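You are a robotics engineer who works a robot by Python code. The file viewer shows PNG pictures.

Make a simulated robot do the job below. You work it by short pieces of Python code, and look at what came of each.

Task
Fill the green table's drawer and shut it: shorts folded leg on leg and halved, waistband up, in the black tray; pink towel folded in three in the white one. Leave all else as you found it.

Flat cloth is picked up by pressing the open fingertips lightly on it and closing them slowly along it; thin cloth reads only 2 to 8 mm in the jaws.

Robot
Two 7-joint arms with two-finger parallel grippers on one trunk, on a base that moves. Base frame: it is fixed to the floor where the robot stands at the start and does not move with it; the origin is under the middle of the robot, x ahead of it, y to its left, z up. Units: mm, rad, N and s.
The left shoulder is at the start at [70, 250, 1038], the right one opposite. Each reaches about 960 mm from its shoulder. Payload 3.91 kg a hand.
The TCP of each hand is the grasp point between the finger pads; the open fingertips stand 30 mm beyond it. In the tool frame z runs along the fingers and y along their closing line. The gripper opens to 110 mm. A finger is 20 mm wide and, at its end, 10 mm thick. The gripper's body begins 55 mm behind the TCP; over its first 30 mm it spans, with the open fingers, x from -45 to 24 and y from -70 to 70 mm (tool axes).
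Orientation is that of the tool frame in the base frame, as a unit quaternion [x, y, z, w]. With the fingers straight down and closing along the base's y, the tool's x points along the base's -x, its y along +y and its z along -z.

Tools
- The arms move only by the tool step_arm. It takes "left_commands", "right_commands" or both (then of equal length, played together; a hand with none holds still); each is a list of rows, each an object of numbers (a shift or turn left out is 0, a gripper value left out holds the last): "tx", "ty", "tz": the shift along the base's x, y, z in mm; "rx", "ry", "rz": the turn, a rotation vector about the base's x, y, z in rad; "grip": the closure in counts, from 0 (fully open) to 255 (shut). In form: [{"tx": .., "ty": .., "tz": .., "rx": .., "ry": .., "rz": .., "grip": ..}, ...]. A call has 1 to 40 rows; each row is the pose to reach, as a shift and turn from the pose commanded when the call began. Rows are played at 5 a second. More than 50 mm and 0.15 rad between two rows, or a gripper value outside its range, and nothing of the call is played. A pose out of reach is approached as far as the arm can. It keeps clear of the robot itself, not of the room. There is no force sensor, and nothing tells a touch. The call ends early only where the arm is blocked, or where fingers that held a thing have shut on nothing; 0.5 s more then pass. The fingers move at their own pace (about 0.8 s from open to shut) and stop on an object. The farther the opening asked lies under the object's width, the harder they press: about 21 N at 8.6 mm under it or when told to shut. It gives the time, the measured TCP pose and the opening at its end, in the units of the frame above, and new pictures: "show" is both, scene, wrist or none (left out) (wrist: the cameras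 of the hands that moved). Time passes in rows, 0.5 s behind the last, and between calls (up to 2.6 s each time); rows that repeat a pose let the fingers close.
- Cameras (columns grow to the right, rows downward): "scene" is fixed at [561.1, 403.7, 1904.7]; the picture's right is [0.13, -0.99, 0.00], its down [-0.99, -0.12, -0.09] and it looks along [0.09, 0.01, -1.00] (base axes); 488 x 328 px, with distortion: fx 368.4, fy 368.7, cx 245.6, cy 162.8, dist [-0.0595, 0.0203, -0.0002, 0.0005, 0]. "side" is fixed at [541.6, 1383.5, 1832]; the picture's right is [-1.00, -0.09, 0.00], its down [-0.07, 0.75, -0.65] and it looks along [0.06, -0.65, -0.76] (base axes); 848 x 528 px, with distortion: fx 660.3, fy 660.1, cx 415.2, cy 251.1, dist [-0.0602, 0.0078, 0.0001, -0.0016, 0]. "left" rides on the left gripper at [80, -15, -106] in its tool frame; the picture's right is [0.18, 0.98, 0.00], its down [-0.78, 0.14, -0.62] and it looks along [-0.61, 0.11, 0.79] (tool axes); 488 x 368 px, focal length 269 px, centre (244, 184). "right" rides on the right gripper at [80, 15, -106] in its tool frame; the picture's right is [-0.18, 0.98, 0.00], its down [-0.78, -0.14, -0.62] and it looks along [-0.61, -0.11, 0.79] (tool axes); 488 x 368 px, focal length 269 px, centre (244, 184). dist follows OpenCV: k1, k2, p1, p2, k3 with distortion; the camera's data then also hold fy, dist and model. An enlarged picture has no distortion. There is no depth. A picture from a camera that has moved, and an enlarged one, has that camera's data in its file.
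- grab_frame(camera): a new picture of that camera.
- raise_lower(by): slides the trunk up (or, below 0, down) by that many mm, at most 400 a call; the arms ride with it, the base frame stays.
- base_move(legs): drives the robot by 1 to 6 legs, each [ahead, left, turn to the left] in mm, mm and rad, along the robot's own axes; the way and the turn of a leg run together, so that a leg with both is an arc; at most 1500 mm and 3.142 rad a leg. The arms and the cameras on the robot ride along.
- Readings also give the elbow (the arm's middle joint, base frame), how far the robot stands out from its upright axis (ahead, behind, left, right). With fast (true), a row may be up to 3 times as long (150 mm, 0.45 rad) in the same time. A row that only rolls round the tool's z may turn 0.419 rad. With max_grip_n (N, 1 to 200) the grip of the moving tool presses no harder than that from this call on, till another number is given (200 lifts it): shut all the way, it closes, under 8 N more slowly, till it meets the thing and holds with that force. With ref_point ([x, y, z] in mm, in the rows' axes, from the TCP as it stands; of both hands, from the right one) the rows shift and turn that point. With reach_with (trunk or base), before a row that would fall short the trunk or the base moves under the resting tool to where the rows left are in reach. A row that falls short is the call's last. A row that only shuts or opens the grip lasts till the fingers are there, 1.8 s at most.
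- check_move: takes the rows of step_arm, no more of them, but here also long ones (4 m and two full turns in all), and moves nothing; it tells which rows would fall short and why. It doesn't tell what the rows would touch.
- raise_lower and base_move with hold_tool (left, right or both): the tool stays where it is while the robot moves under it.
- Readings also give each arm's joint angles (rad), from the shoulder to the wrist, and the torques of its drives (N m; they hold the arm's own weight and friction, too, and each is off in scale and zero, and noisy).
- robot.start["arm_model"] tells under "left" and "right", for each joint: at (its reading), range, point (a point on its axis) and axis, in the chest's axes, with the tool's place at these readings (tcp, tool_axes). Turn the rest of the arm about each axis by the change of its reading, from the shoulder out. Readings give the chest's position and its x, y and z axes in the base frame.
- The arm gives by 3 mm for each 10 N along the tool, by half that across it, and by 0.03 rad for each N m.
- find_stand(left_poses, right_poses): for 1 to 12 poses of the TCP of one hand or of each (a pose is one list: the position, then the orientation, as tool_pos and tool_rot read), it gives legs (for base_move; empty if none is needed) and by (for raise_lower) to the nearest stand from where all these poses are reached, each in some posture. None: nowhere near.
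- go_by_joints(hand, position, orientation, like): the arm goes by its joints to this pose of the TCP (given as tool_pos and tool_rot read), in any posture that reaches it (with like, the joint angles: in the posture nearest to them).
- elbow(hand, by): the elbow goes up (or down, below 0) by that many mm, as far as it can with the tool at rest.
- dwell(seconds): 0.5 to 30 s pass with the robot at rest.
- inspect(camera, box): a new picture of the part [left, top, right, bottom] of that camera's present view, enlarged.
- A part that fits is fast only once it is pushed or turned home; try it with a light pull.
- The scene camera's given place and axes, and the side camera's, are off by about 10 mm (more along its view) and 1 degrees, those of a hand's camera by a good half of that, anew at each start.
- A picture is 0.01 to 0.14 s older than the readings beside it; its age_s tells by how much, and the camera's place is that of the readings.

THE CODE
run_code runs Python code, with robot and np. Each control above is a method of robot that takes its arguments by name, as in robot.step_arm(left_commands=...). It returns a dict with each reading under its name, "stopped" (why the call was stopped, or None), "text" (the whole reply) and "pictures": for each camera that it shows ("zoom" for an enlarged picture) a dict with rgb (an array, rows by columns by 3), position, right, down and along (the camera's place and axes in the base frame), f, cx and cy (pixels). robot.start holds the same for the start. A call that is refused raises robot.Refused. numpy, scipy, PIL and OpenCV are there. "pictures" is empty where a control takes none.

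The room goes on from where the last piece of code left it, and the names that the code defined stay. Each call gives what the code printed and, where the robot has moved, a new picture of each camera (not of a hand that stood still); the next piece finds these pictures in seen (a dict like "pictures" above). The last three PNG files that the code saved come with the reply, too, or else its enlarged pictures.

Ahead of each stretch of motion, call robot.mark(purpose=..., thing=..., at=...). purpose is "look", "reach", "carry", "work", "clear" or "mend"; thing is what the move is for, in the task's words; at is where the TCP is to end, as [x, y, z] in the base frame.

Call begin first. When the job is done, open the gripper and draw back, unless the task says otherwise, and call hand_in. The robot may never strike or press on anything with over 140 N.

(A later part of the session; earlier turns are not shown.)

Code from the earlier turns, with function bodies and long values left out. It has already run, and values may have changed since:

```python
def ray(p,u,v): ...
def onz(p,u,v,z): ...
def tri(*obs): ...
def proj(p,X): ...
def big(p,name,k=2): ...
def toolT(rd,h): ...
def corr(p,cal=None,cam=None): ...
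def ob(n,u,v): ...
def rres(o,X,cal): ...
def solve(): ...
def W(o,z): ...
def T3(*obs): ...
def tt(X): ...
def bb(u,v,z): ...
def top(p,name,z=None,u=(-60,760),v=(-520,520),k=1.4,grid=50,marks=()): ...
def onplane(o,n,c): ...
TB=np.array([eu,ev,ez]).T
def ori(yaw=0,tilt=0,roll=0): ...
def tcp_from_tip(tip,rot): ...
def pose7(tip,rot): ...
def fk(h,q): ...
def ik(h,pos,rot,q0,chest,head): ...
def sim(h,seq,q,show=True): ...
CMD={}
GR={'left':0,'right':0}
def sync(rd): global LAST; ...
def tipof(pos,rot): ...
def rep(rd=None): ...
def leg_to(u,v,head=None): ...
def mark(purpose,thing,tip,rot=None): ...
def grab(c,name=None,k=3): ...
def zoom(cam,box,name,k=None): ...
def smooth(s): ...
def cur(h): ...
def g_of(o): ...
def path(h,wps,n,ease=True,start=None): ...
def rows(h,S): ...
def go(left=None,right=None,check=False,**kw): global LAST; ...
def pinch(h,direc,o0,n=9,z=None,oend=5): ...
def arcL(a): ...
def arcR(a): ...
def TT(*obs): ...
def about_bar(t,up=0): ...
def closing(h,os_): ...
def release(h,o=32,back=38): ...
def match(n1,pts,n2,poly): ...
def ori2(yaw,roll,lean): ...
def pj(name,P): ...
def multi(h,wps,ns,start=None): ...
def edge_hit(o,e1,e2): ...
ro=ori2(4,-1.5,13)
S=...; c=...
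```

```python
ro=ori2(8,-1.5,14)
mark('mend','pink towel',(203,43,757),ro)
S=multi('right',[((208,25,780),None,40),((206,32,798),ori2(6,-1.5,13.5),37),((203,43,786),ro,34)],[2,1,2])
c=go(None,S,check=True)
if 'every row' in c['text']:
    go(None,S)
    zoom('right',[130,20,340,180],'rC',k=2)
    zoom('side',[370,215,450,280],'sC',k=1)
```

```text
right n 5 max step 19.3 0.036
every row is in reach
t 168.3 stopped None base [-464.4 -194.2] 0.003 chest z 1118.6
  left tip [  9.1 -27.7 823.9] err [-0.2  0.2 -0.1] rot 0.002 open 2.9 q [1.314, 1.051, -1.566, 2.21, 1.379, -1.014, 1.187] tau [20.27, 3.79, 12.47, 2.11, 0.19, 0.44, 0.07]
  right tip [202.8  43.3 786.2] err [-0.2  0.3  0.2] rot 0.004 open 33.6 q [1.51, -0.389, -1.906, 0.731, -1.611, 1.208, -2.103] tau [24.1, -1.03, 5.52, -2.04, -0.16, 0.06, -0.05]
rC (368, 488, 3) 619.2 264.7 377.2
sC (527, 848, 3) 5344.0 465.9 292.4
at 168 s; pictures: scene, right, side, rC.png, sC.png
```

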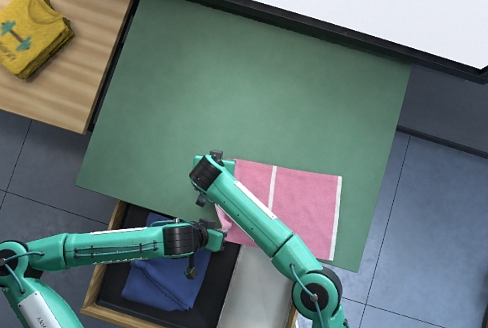

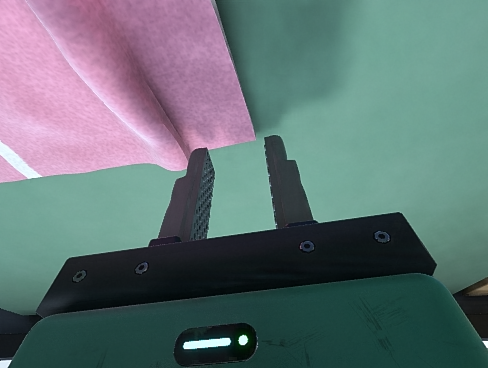

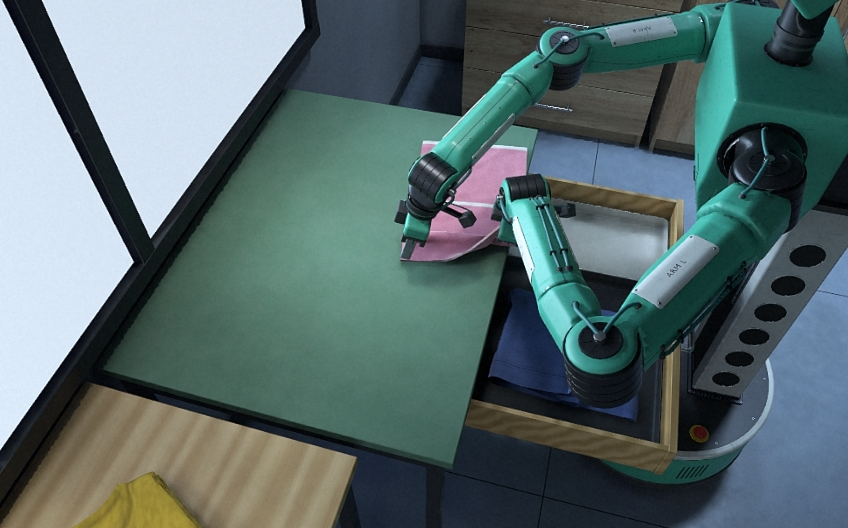

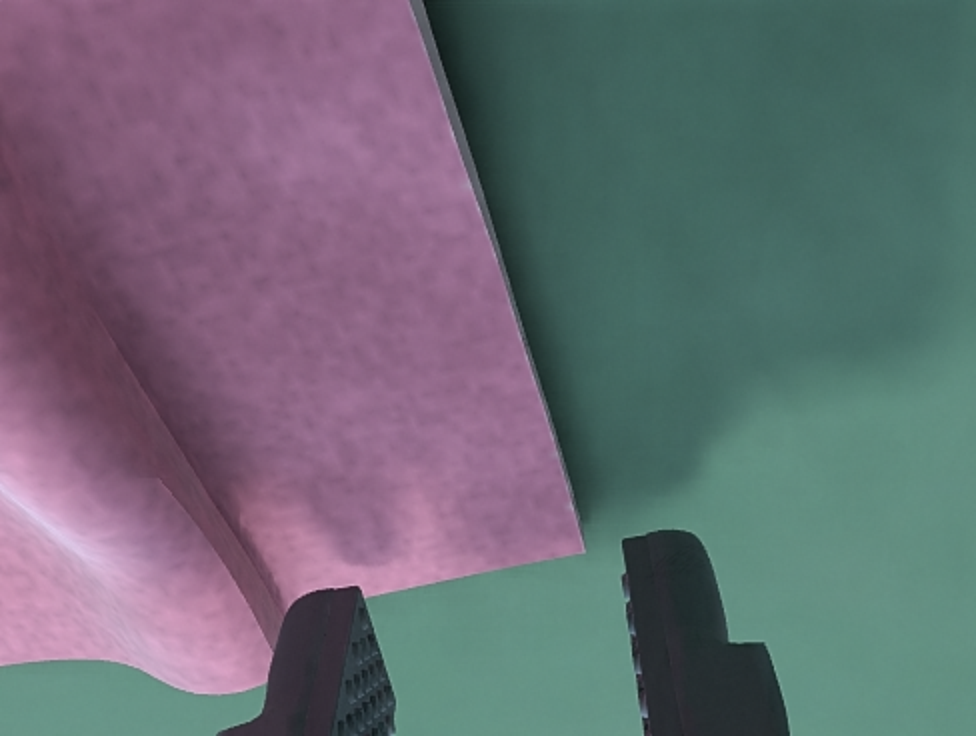

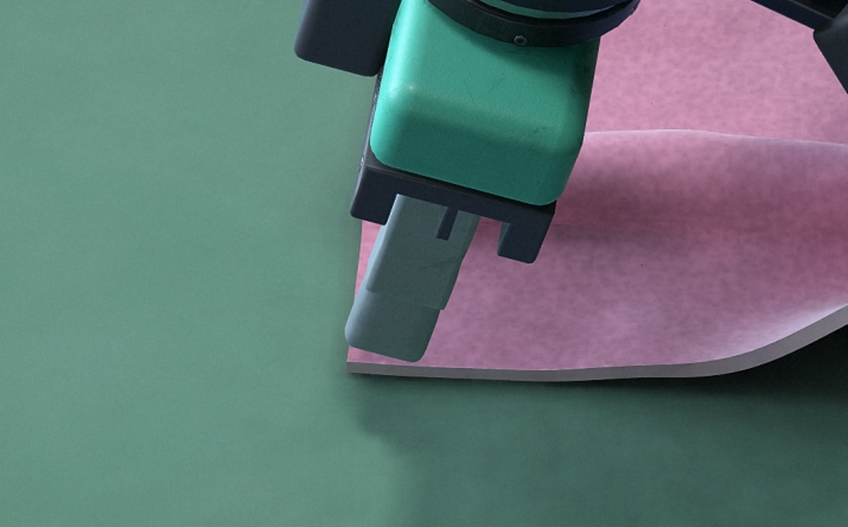

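```python
cn=TT(ob('sC',348,362),ob('rC',584,553)); print('corner',cn)
print('nose',[tt(W(ob('rC',*px),765)) for px in [(280,620),(240,540),(160,420)]])
print('edge',[tt(W(ob('rC',*px),760)) for px in [(540,400),(470,190)]])
```

```text
corner (array([213.4,  55.5, 760.5]), [0.4, 0.4])
nose [array([220.6,   7.4, 765. ]), array([203.7,   4.9, 765. ]), array([182.2,  -0.8, 765. ])]
edge [array([185.8,  49.5, 760. ]), array([156. ,  42.3, 760. ])]
at 168 s; pictures: none, as the robot has not moved
```

```python
ro=ori2(10,-1.5,14)
mark('reach','pink towel',(202,29,756),ro)
S=multi('right',[((199,43.5,768),ro,34),((199,43.5,756),ro,34)],[2,2])
sv=(CMD['right'],GR['right'])
CMD['right']=(tcp_from_tip(S[-1][0],ro),ro); GR['right']=g_of(34)
P=pinch('right',(np.sin(np.radians(10)),-np.cos(np.radians(10))),34,n=6,oend=5)
CMD['right'],GR['right']=sv
S+=P
c=go(None,S,check=True)
if 'every row' in c['text']:
    go(None,S)
    zoom('right',[130,60,340,220],'rC',k=2)
    zoom('side',[370,215,450,280],'sC',k=1)
```

```text
right n 12 max step 10.2 0.017
every row is in reach
t 175.6 stopped None base [-464.4 -194.2] 0.003 chest z 1118.8
  left tip [  8.6 -27.7 824.1] err [-0.7  0.2  0.1] rot 0.003 open 2.9 q [1.312, 1.049, -1.566, 2.206, 1.381, -1.012, 1.183] tau [20.69, 3.83, 12.91, 2.03, 0.17, 0.42, 0.05]
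  right tip [201.2  31.  761.2] err [-0.3  1.8  5.2] rot 0.006 open 4.2 q [1.477, -0.358, -1.925, 0.764, -1.628, 1.171, -2.129] tau [17.94, 0.46, 2.74, -2.11, -0.12, 0.56, -0.07]
rC (368, 488, 3) 619.2 264.7 285.2
sC (527, 848, 3) 5344.0 465.9 292.4
at 176 s; pictures: scene, right, side, rC.png, sC.png
```

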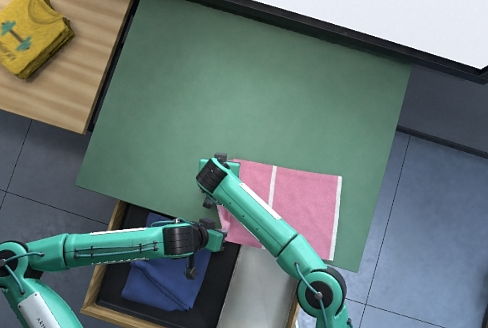

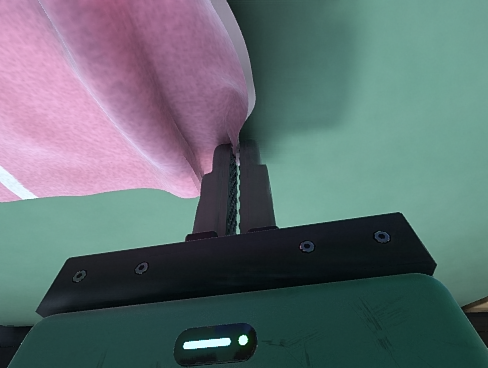

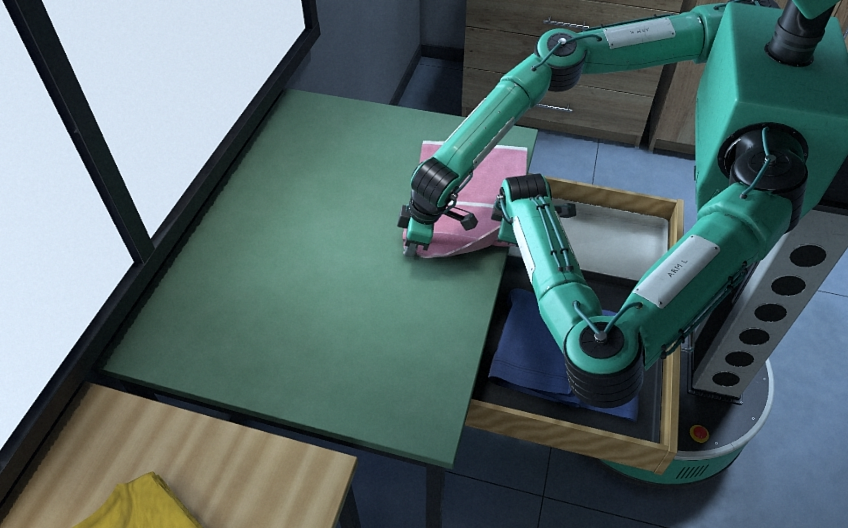

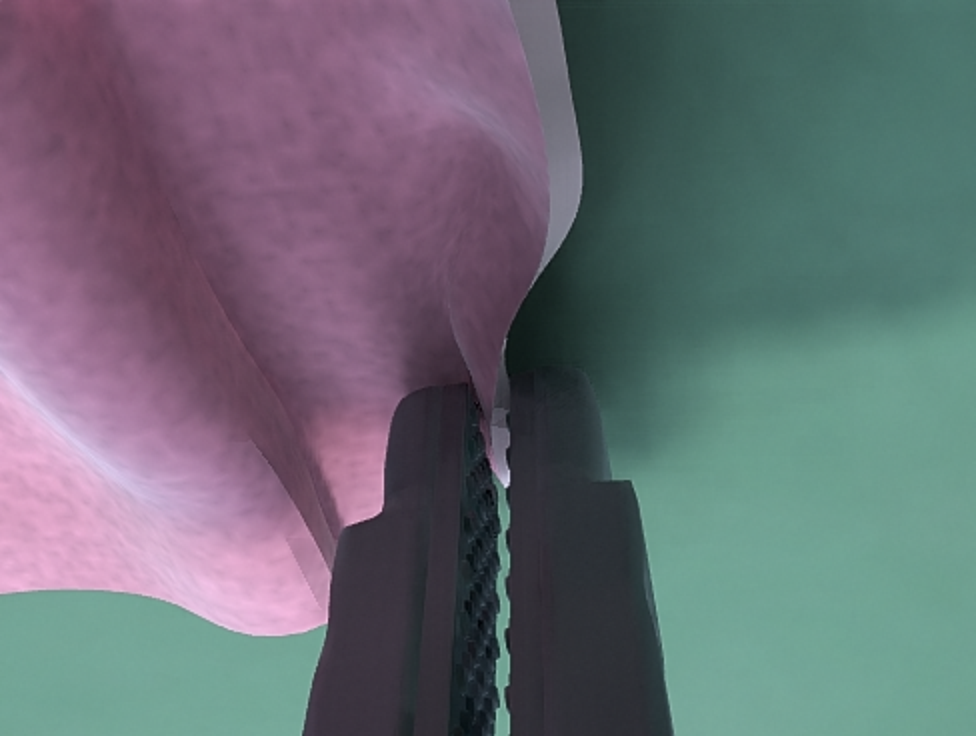

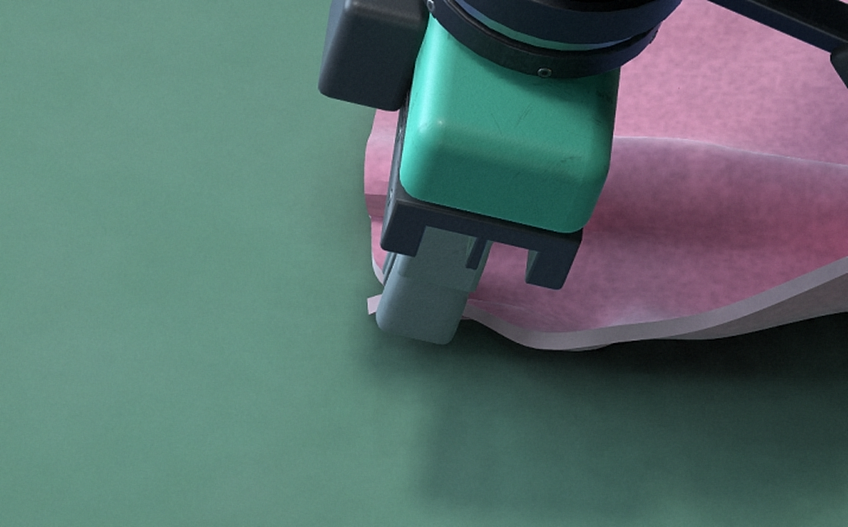

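```python
mark('work','pink towel',(217,-55,864),ori2(8,5,15))
WR=[((203,26,780),ori2(10,0,14)),((209,-5,830),ori2(9,2,15)),((217,-55,864),ori2(8,5,15))]
WL=[((6,-30,832),ori2(1,-22,8)),((0,-52,860),ori2(4,-12,8)),((-4,-90,880),ori2(8,0,8))]
ns=[3,4,4]
SL=multi('left',WL,ns); SR=multi('right',WR,ns)
print([round(float(np.linalg.norm(a[0]-b[0]))) for a,b in zip(SL,SR)])
c=go(SL,SR,check=True)
if 'every row' in c['text']:
    go(SL,SR)
    top(grab('scene'),'top',u=(-120,330),v=(-480,120),k=1.5)
    zoom('side',[370,120,550,260],'sB',k=1)
```

```text
[211, 211, 211, 212, 213, 215, 216, 218, 220, 222, 224]
left n 11 max step 13.4 0.055
right n 11 max step 16.7 0.014
every row is in reach
t 178.3 stopped None base [-464.4 -194.2] 0.003 chest z 1117.7
  left tip [ -4.2 -90.  880.1] err [-0.2  0.   0.1] rot 0.003 open 2.9 q [1.534, 0.623, -1.585, 2.194, 1.382, -1.58, 1.709] tau [25.47, 0.74, 12.9, 0.02, 0.01, -0.06, 0.04]
  right tip [216.8 -55.2 864.5] err [-0.2 -0.2  0.5] rot 0.003 open 3.6 q [1.677, -0.033, -1.847, 1.182, -1.564, 1.154, -2.023] tau [25.35, 0.4, 8.05, -2.8, -0.09, 0.14, -0.11]
sB (527, 848, 3) 2470.0 254.9 493.1
at 179 s; pictures: scene, right, left, side, top.png, sB.png
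```

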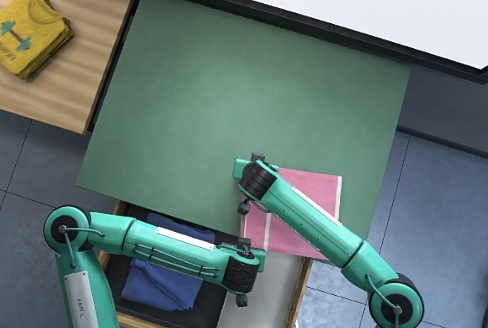

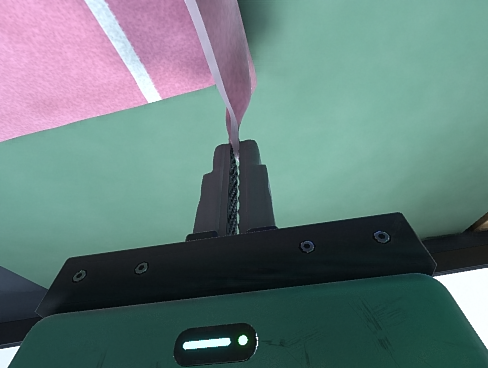

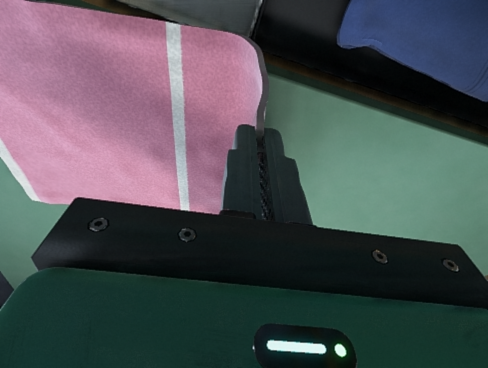

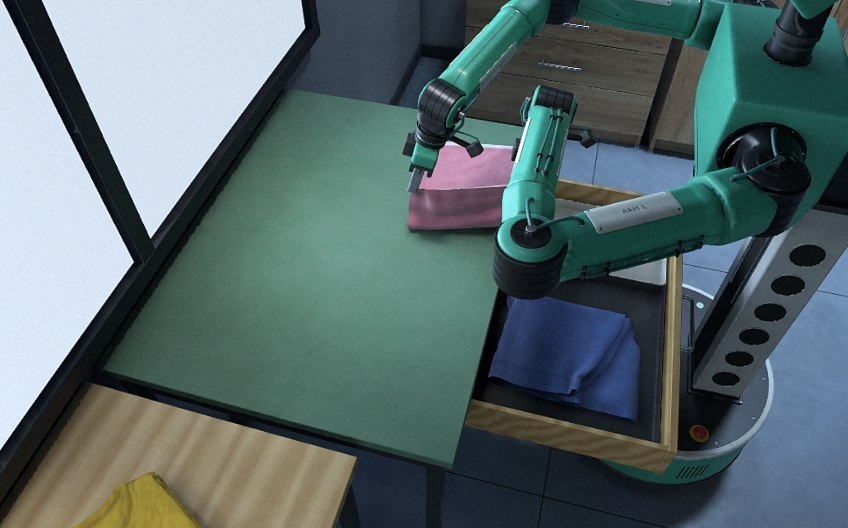

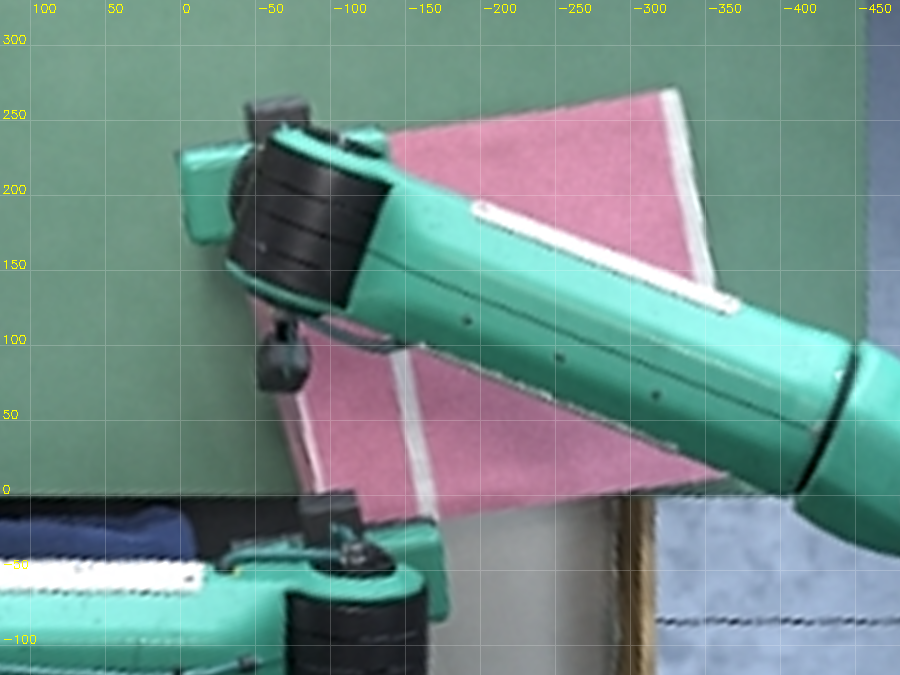

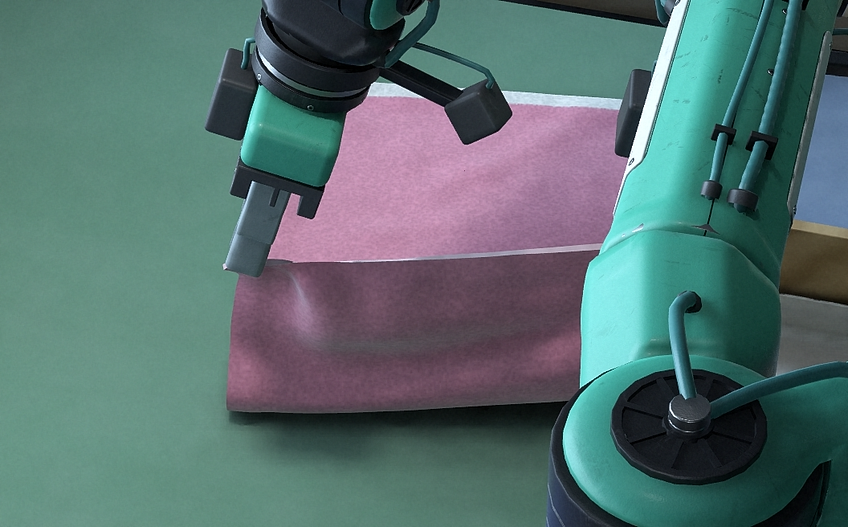

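```python
mark('work','pink towel',(234,-170,777),ori2(8,30,15))
WR=[((225,-112,825),ori2(8,18,15)),((234,-170,777),ori2(8,30,15))]
WL=[((3,-146,836),ori2(8,16,8)),((10,-202,783),ori2(8,30,8))]
ns=[5,6]
SL=multi('left',WL,ns); SR=multi('right',WR,ns)
print([round(float(np.linalg.norm(a[0]-b[0]))) for a,b in zip(SL,SR)])
c=go(SL,SR,check=True)
if 'every row' in c['text']:
    go(SL,SR)
    top(grab('scene'),'top',z=765,u=(-120,330),v=(-480,120),k=1.5)
    zoom('side',[385,120,565,260],'sB',k=1)
```

```text
[224, 224, 225, 225, 225, 225, 225, 225, 226, 226, 226]
left n 11 max step 16.3 0.056
right n 11 max step 15.6 0.045
every row is in reach
t 182.1 stopped None base [-464.4 -194.2] 0.003 chest z 1118.0
  left tip [  10.1 -201.7  782.9] err [ 0.1  0.3 -0.1] rot 0.005 open 2.9 q [1.557, -0.016, -1.934, 1.646, 1.501, -1.752, 1.772] tau [29.91, 0.45, 12.93, 0.19, 0.17, -0.59, -0.01]
  right tip [ 233.6 -170.1  777. ] err [-0.4 -0.1 -0. ] rot 0.004 open 3.1 q [1.415, 0.386, -1.737, 1.365, -1.504, 0.756, -2.293] tau [25.49, -0.55, 8.94, 0.51, 0.16, -0.31, -0.09]
sB (527, 848, 3) 2468.5 198.5 493.1
at 182 s; pictures: scene, right, left, side, top.png, sB.png
```

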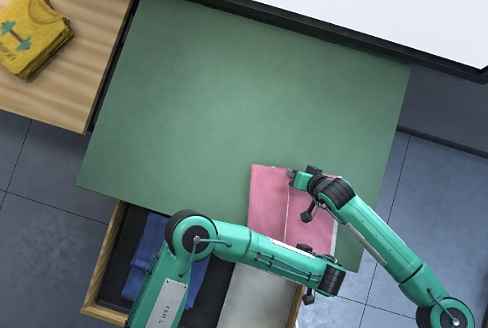

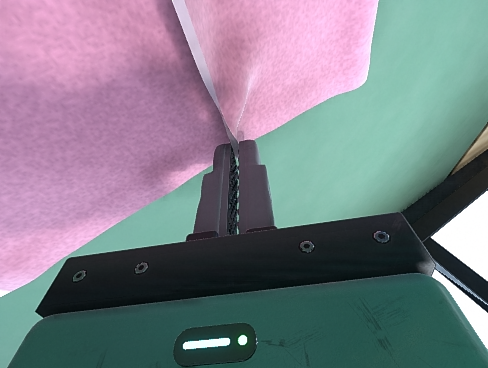

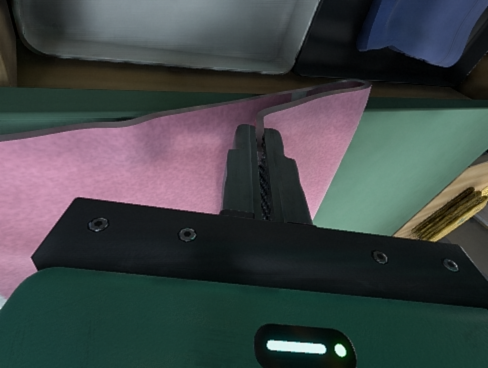

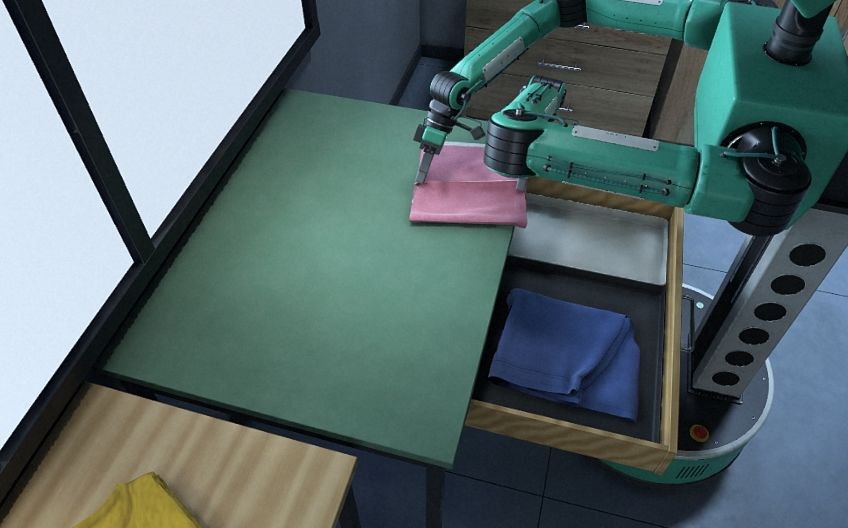

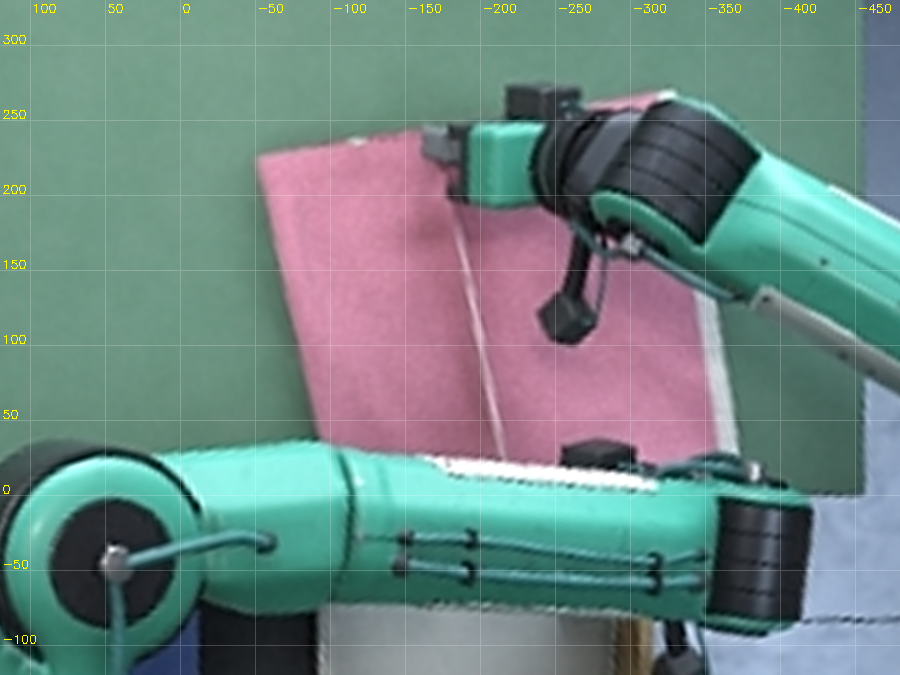

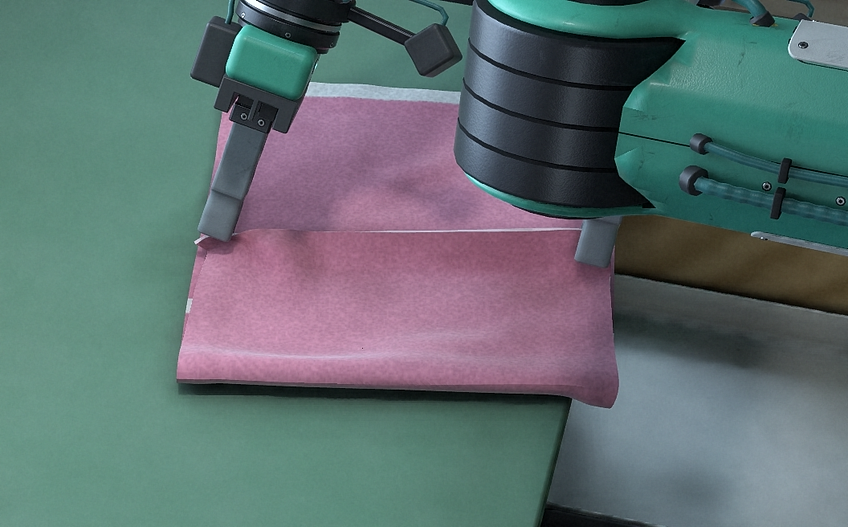

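```python
mark('clear','pink towel',(238,-205,810),ori2(8,22,15))
SL=[];SR=[]
for h,S in (('left',SL),('right',SR)):
    t,rr=cur(h); a=TB.T@rr.apply([0,0,1.]); dv=np.array([0.5,-3,0]) if h=='right' else np.zeros(3)
    S+= [(t+dv,rr,g_of(14)),(t+dv+[0,0,1],rr,g_of(24)),(t+dv-a*10+[0,-4,1],rr,g_of(24)),(t+dv-a*30+[0,-10,2],rr,g_of(26))]
SL+=multi('left',[((24,-290,815),ori2(9,12,8),36),((33,-360,795),ori2(9,0,8),36)],[3,4],start=SL[-1])
SR+=multi('right',[((246,-260,812),ori2(9,12,13),36),((254,-327,790),ori2(9,1.5,12),36)],[3,4],start=SR[-1])
c=go(SL,SR,check=True)
if 'every row' in c['text']:
    go(SL[:4],SR[:4])
    mark('reach','pink towel',(254,-327,757),ori2(9,1.5,12))
    go(SL[4:],SR[4:])
    top(grab('scene'),'top',z=762,u=(-120,330),v=(-480,120),k=1.5)
    zoom('side',[385,110,565,250],'sB',k=1)
```

```text
left n 11 max step 24.4 0.105
right n 11 max step 24.4 0.106
every row is in reach
t 184.0 stopped None base [-464.4 -194.2] 0.003 chest z 1121.8
  left tip [   7.6 -227.4  810.4] err [-0.3 -0.1 -0.3] rot 0.005 open 24.4 q [1.623, -0.082, -1.939, 1.607, 1.588, -1.738, 1.77] tau [28.58, 1.76, 12.65, -1.5, 0.06, -0.57, 0.0]
  right tip [ 228.5 -199.4  804.6] err [-0.4 -1.   0.5] rot 0.003 open 24.1 q [1.447, 0.464, -1.723, 1.438, -1.487, 0.787, -2.302] tau [24.68, -0.35, 9.24, 0.57, 0.25, -0.17, -0.09]
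t 186.5 stopped None base [-464.4 -194.2] 0.003 chest z 1117.9
  left tip [  32.9 -360.1  794.6] err [-0.1 -0.1 -0.4] rot 0.005 open 35.3 q [1.538, -0.106, -1.806, 1.518, 1.407, -1.375, 1.819] tau [29.3, -0.08, 14.29, -0.54, 0.05, -0.12, -0.02]
  right tip [ 253.8 -327.6  789. ] err [-0.2 -0.6 -1. ] rot 0.004 open 36.1 q [1.604, 0.459, -1.922, 1.382, -1.616, 1.08, -2.335] tau [25.17, -0.66, 8.47, -1.25, -0.13, 0.05, -0.03]
sB (527, 848, 3) 2468.5 198.3 530.9
at 187 s; pictures: scene, right, left, side, top.png, sB.png
```

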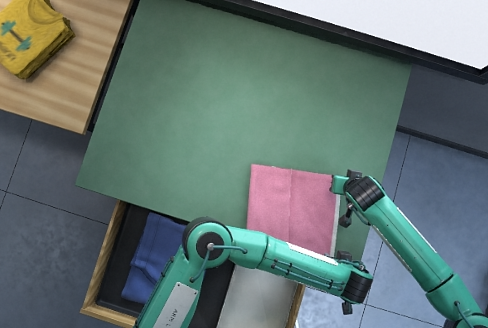

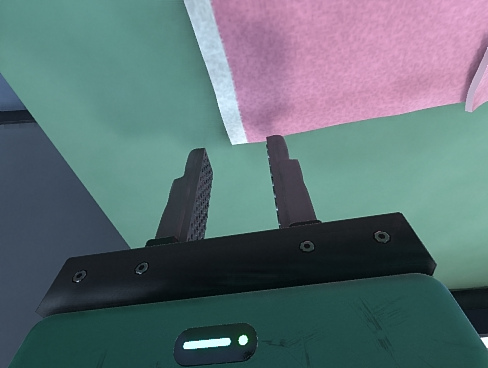

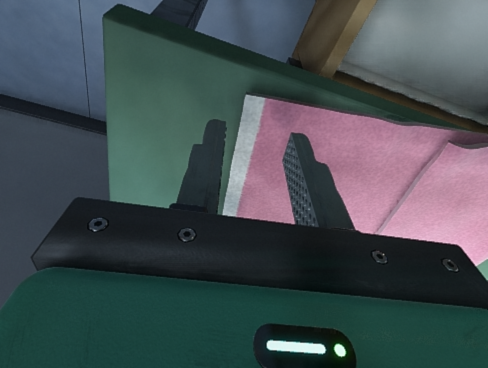

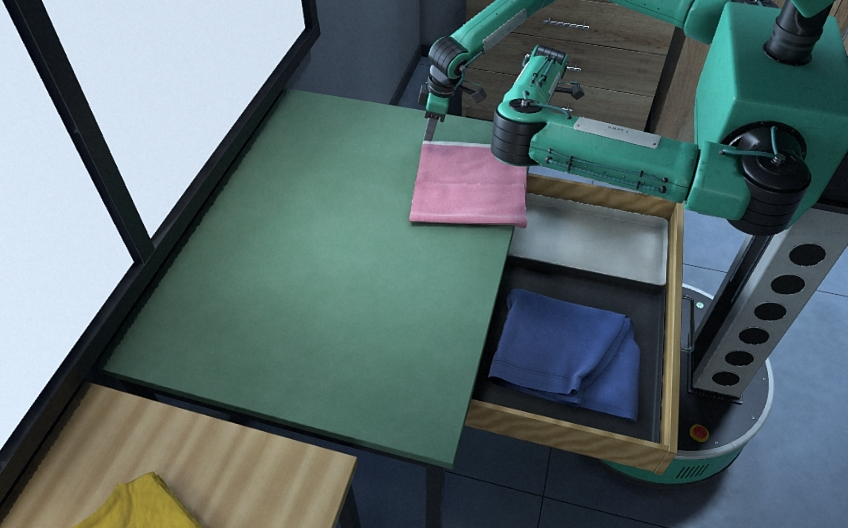

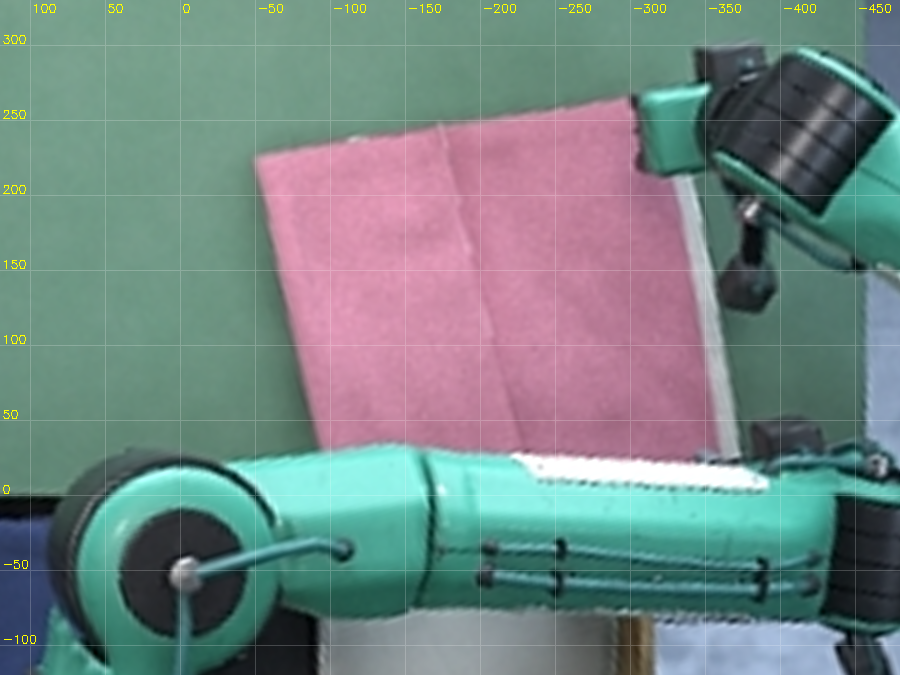

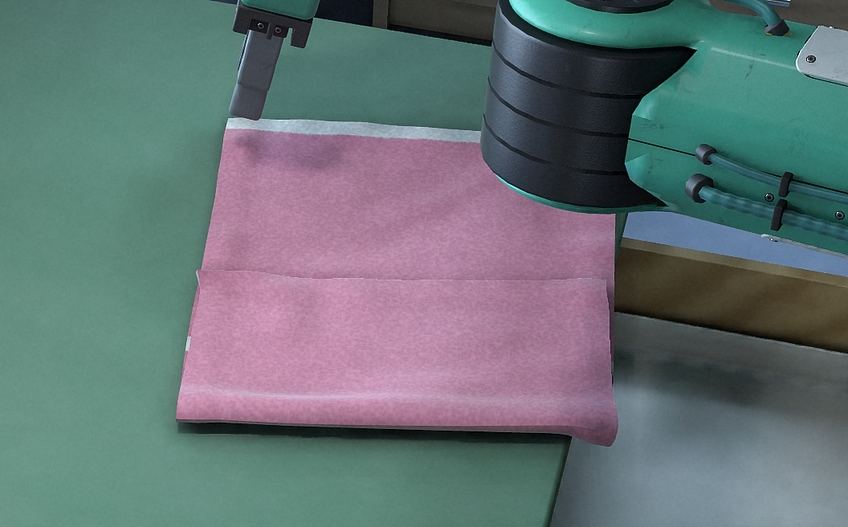

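```python
grab('left','lB',k=2); grab('right','rB',k=2)
print('L corner',tt(W(ob('lB',491,189),765)),'edge',tt(W(ob('lB',447,425),765)),'selv',tt(W(ob('lB',700,226),765)),'flap',tt(W(ob('lB',897,283),771)))
print('L table corner',tt(W(ob('lB',210,20),760.5)),tt(W(ob('lB',218,395),760.5)),tt(W(ob('lB',560,150),760.5)))
print('R corner',tt(W(ob('rB',464,290),760)),'edge',tt(W(ob('rB',368,5),760)),'selv',tt(W(ob('rB',800,222),760)),'flap',tt(W(ob('rB',935,221),770)))
for px in [(177,420),(400,424),(560,434),(614,440)]: print('fold',tt(W(ob('sB',*px),763)))
for px in [(199,271),(300,279),(450,279),(606,280)]: print('flap edge',tt(W(ob('sB',*px),765)))
for px in [(229,118),(478,131)]: print('hem',tt(W(ob('sB',*px),759)))
```

```text
L corner [  21.6 -370.8  765. ] edge [ 138.3 -351.7  765. ] selv [  11.1 -303.6  765. ] flap [   4.9 -233.2  771. ]
L table corner [   4.3 -453.1  760.5] [ 159.1 -453.6  760.5] [   5.2 -354.8  760.5]
R corner [ 269.3 -331.1  760. ] edge [ 178.9 -348.6  760. ] selv [ 248.8 -214.4  760. ] flap [ 244.5 -175.8  770. ]
fold [225.2 -53.9 763. ]
fold [ 96.7 -85.8 763. ]
fold [   3.9 -102.9  763. ]
fold [ -27.6 -106.6  763. ]
flap edge [ 247.  -179.2  765. ]
flap edge [ 184.1 -188.9  765. ]
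flap edge [  93.8 -213.6  765. ]
flap edge [  -0.2 -238.4  765. ]
hem [ 269.9 -334.   759. ]
hem [ 106.4 -364.7  759. ]
at 187 s; pictures: lB.png, rB.png
```

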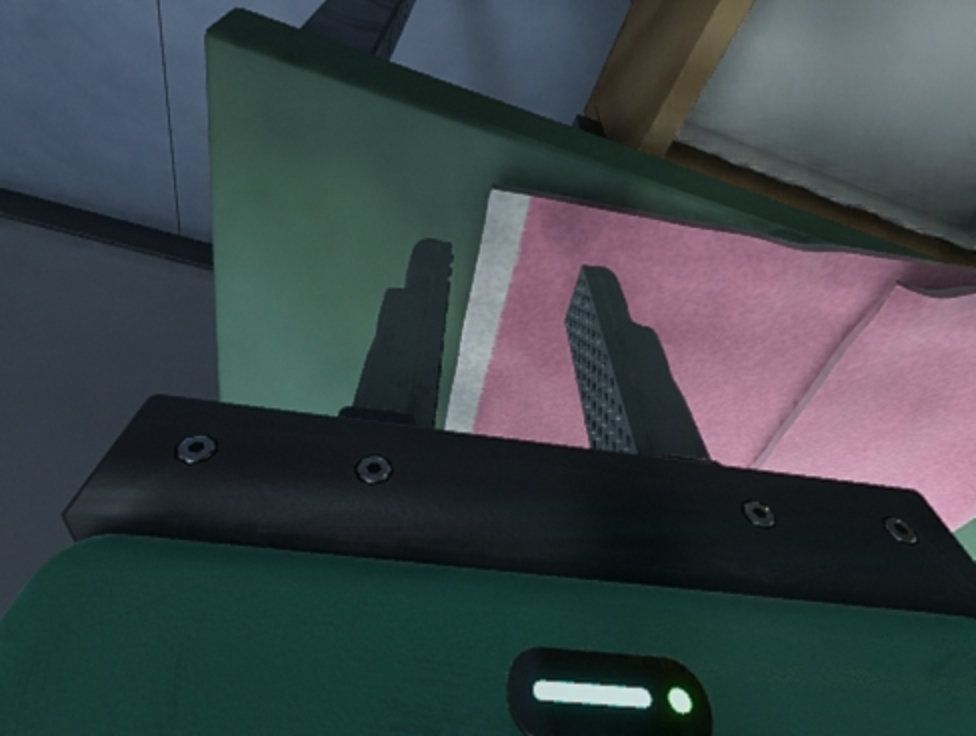

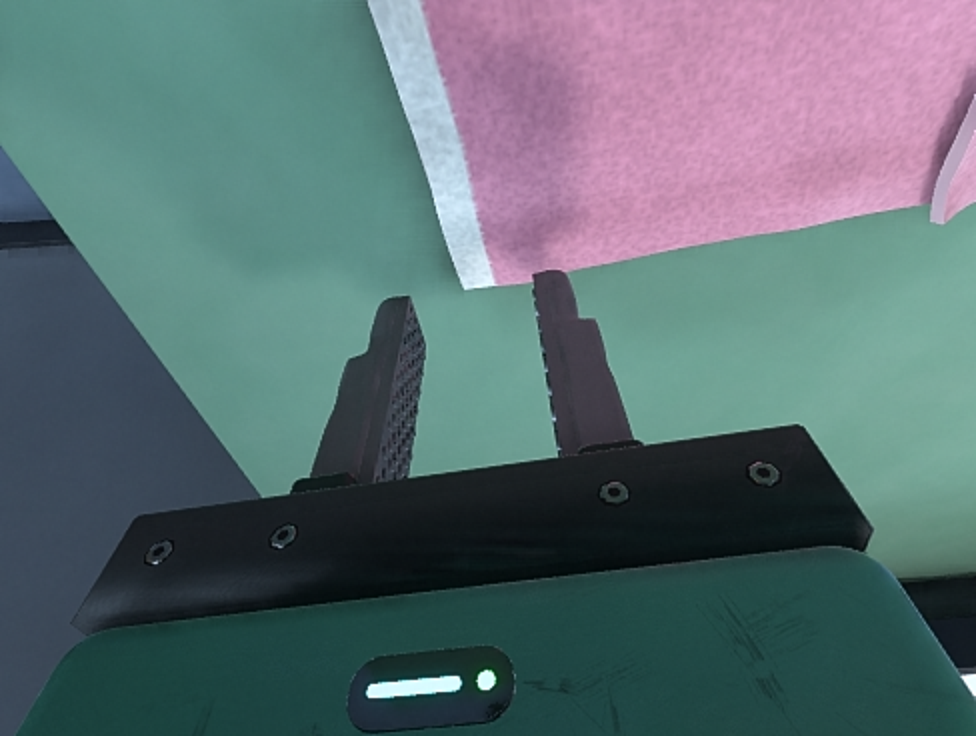

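```python
mark('reach','pink towel',(250,-311,757),ori2(9,1.5,12))
d9=(-np.sin(np.radians(9)),np.cos(np.radians(9)))
def press_pinch(h,tip,ro,o0,direc,n=6,hover=12):
    tip=np.array(tip,float)
    S=multi(h,[(tip+[0,0,hover],ro,o0),(tip,ro,o0)],[2,2])
    sv=(CMD[h],GR[h]); CMD[h]=(tcp_from_tip(tip,ro),ro); GR[h]=g_of(o0)
    P=pinch(h,direc,o0,n=n,oend=5); CMD[h],GR[h]=sv
    return S+P
SL=press_pinch('left',(36,-360.3,761),ori2(9,1.5,8),36,d9)
SR=press_pinch('right',(252.3,-325.8,757),ori2(9,1.5,12),36,d9)
c=go(SL,SR,check=True)
if 'every row' in c['text']:
    go(SL,SR)
    zoom('right',[130,60,340,220],'rC',k=2); zoom('left',[150,50,360,210],'lC',k=2)
```

```text
left n 12 max step 12.6 0.013
right n 12 max step 11.9 0.0
every row is in reach
t 189.6 stopped None base [-464.3 -194.2] 0.003 chest z 1118.2
  left tip [  33.3 -346.7  766. ] err [-0.3 -1.7  5. ] rot 0.003 open 4.2 q [1.504, -0.096, -1.85, 1.513, 1.379, -1.351, 1.812] tau [22.23, 1.28, 6.28, -0.01, 0.53, -0.5, 0.14]
  right tip [ 249.9 -311.   761.3] err [ 0.  -0.5  4.3] rot 0.003 open 4.2 q [1.557, 0.421, -1.929, 1.354, -1.649, 1.045, -2.306] tau [19.46, -1.18, 4.9, 0.09, 0.4, 0.12, -0.1]
rC (368, 488, 3) 619.2 264.7 285.2
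lC (368, 488, 3) 619.2 218.7 308.2
at 190 s; pictures: scene, right, left, side, rC.png, lC.png
```

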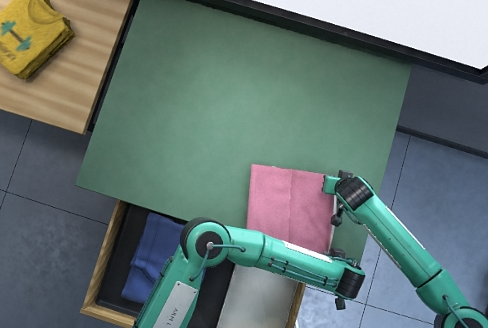

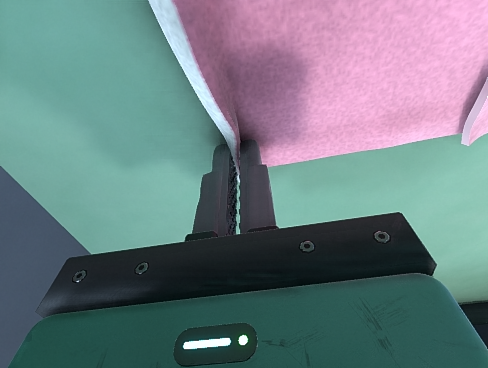

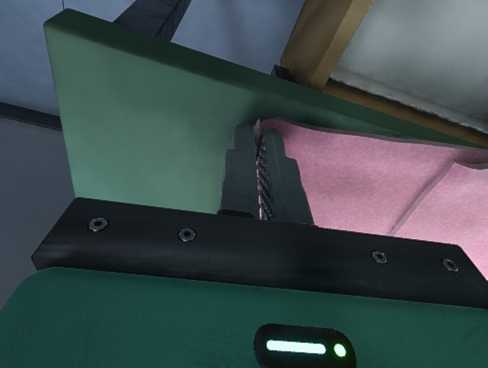

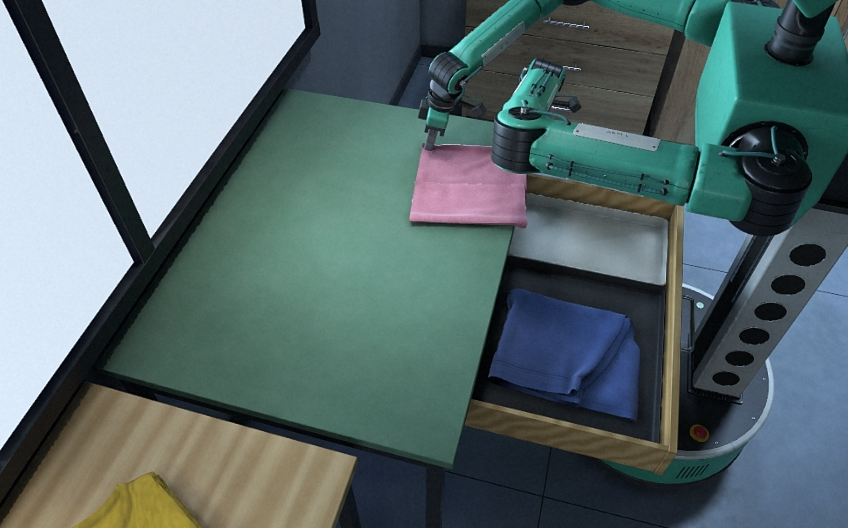

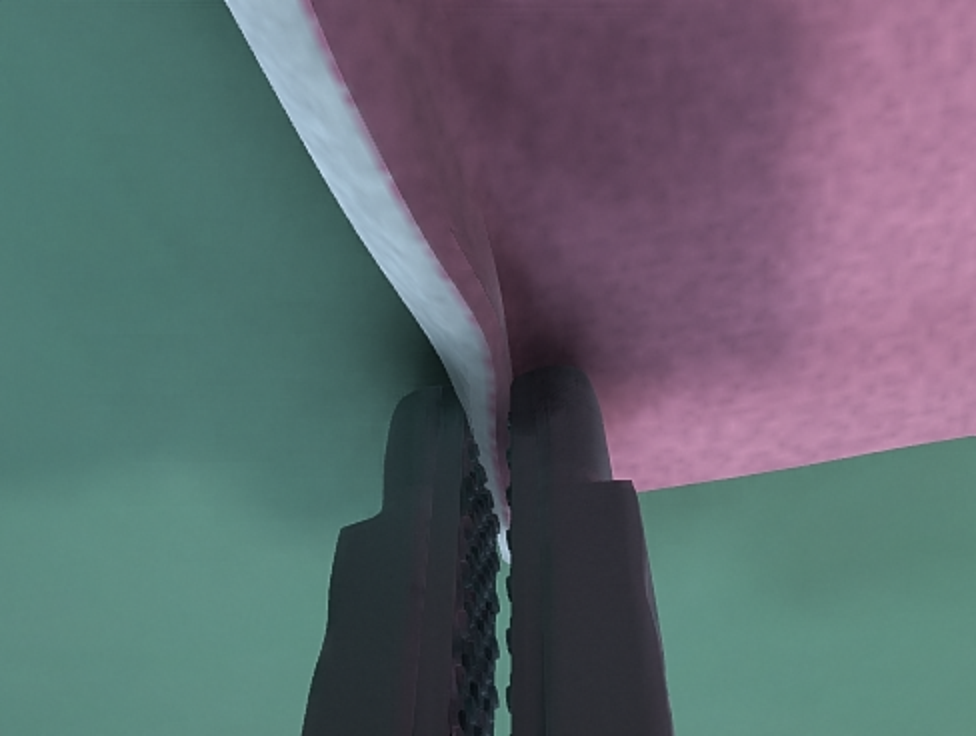

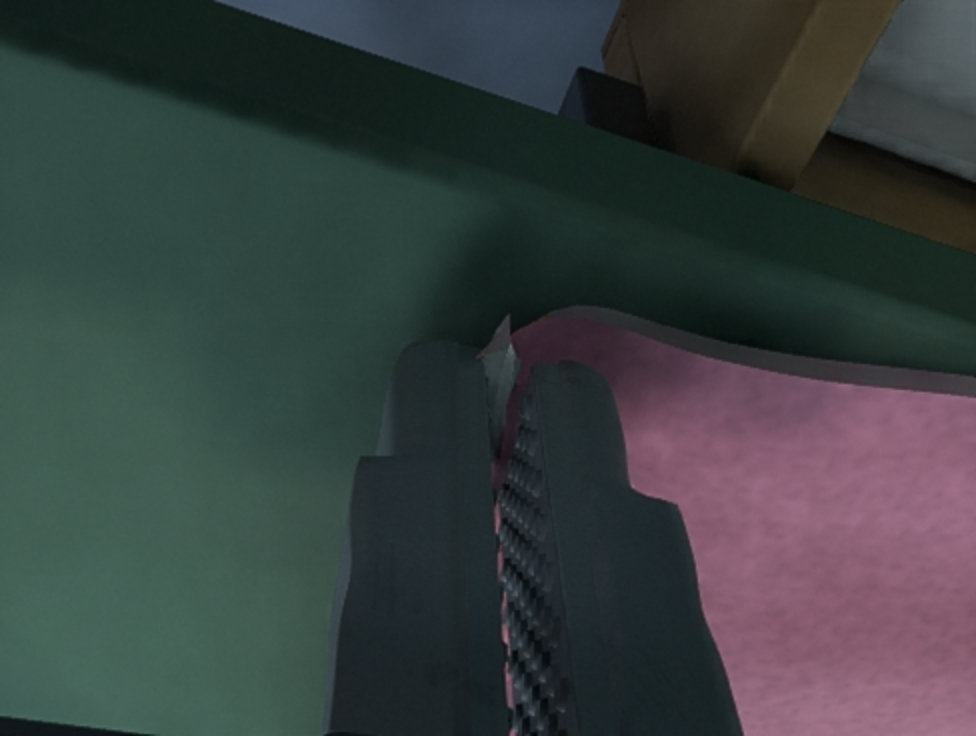

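```python
mark('work','pink towel',(211,-296,858),ori2(-2,0,14))
WL=[((31,-348,774),ori2(8,1,8)),((-11,-383,776),ori2(-2,-2,8)),((-10,-350,815),ori2(-2,-2,8)),((-9,-290,856),ori2(-2,-4,8))]
WR=[((248,-316,769),ori2(8,1,12)),((210,-398,771),ori2(-2,2,14)),((210.5,-362,813),ori2(-2,2,14)),((211,-298,858),ori2(-2,-4,14))]
ns=[2,7,4,4]
SL=multi('left',WL,ns); SR=multi('right',WR,ns)
print([round(float(np.linalg.norm(a[0]-b[0]-[4.5,7,5]))) for a,b in zip(SL,SR)])
c=go(SL,SR,check=True)
if 'every row' in c['text']:
    go(SL,SR)
    top(grab('scene'),'top',z=762,u=(-120,330),v=(-480,120),k=1.5)
    zoom('side',[395,90,575,230],'sB',k=1)
```

```text
[225, 225, 225, 225, 224, 224, 225, 225, 226, 226, 225, 225, 225, 225, 225, 225, 225]
left n 17 max step 20.8 0.026
right n 17 max step 22.7 0.026
every row is in reach
t 193.9 stopped None base [-464.4 -194.2] 0.003 chest z 1120.6
  left tip [  -8.9 -289.7  855.2] err [ 0.1  0.3 -0.8] rot 0.009 open 4.0 q [1.628, 0.122, -1.745, 1.887, 1.414, -1.358, 1.759] tau [28.94, 1.22, 14.46, -0.56, 0.08, 0.08, 0.01]
  right tip [ 210.8 -297.   857.6] err [-0.2  1.  -0.4] rot 0.002 open 4.2 q [1.74, 0.419, -1.934, 1.567, -1.677, 1.248, -1.934] tau [24.02, -0.5, 8.83, -2.24, -0.2, 0.28, -0.04]
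sB (527, 848, 3) 2460.9 161.2 605.4
at 194 s; pictures: scene, right, left, side, top.png, sB.png
```

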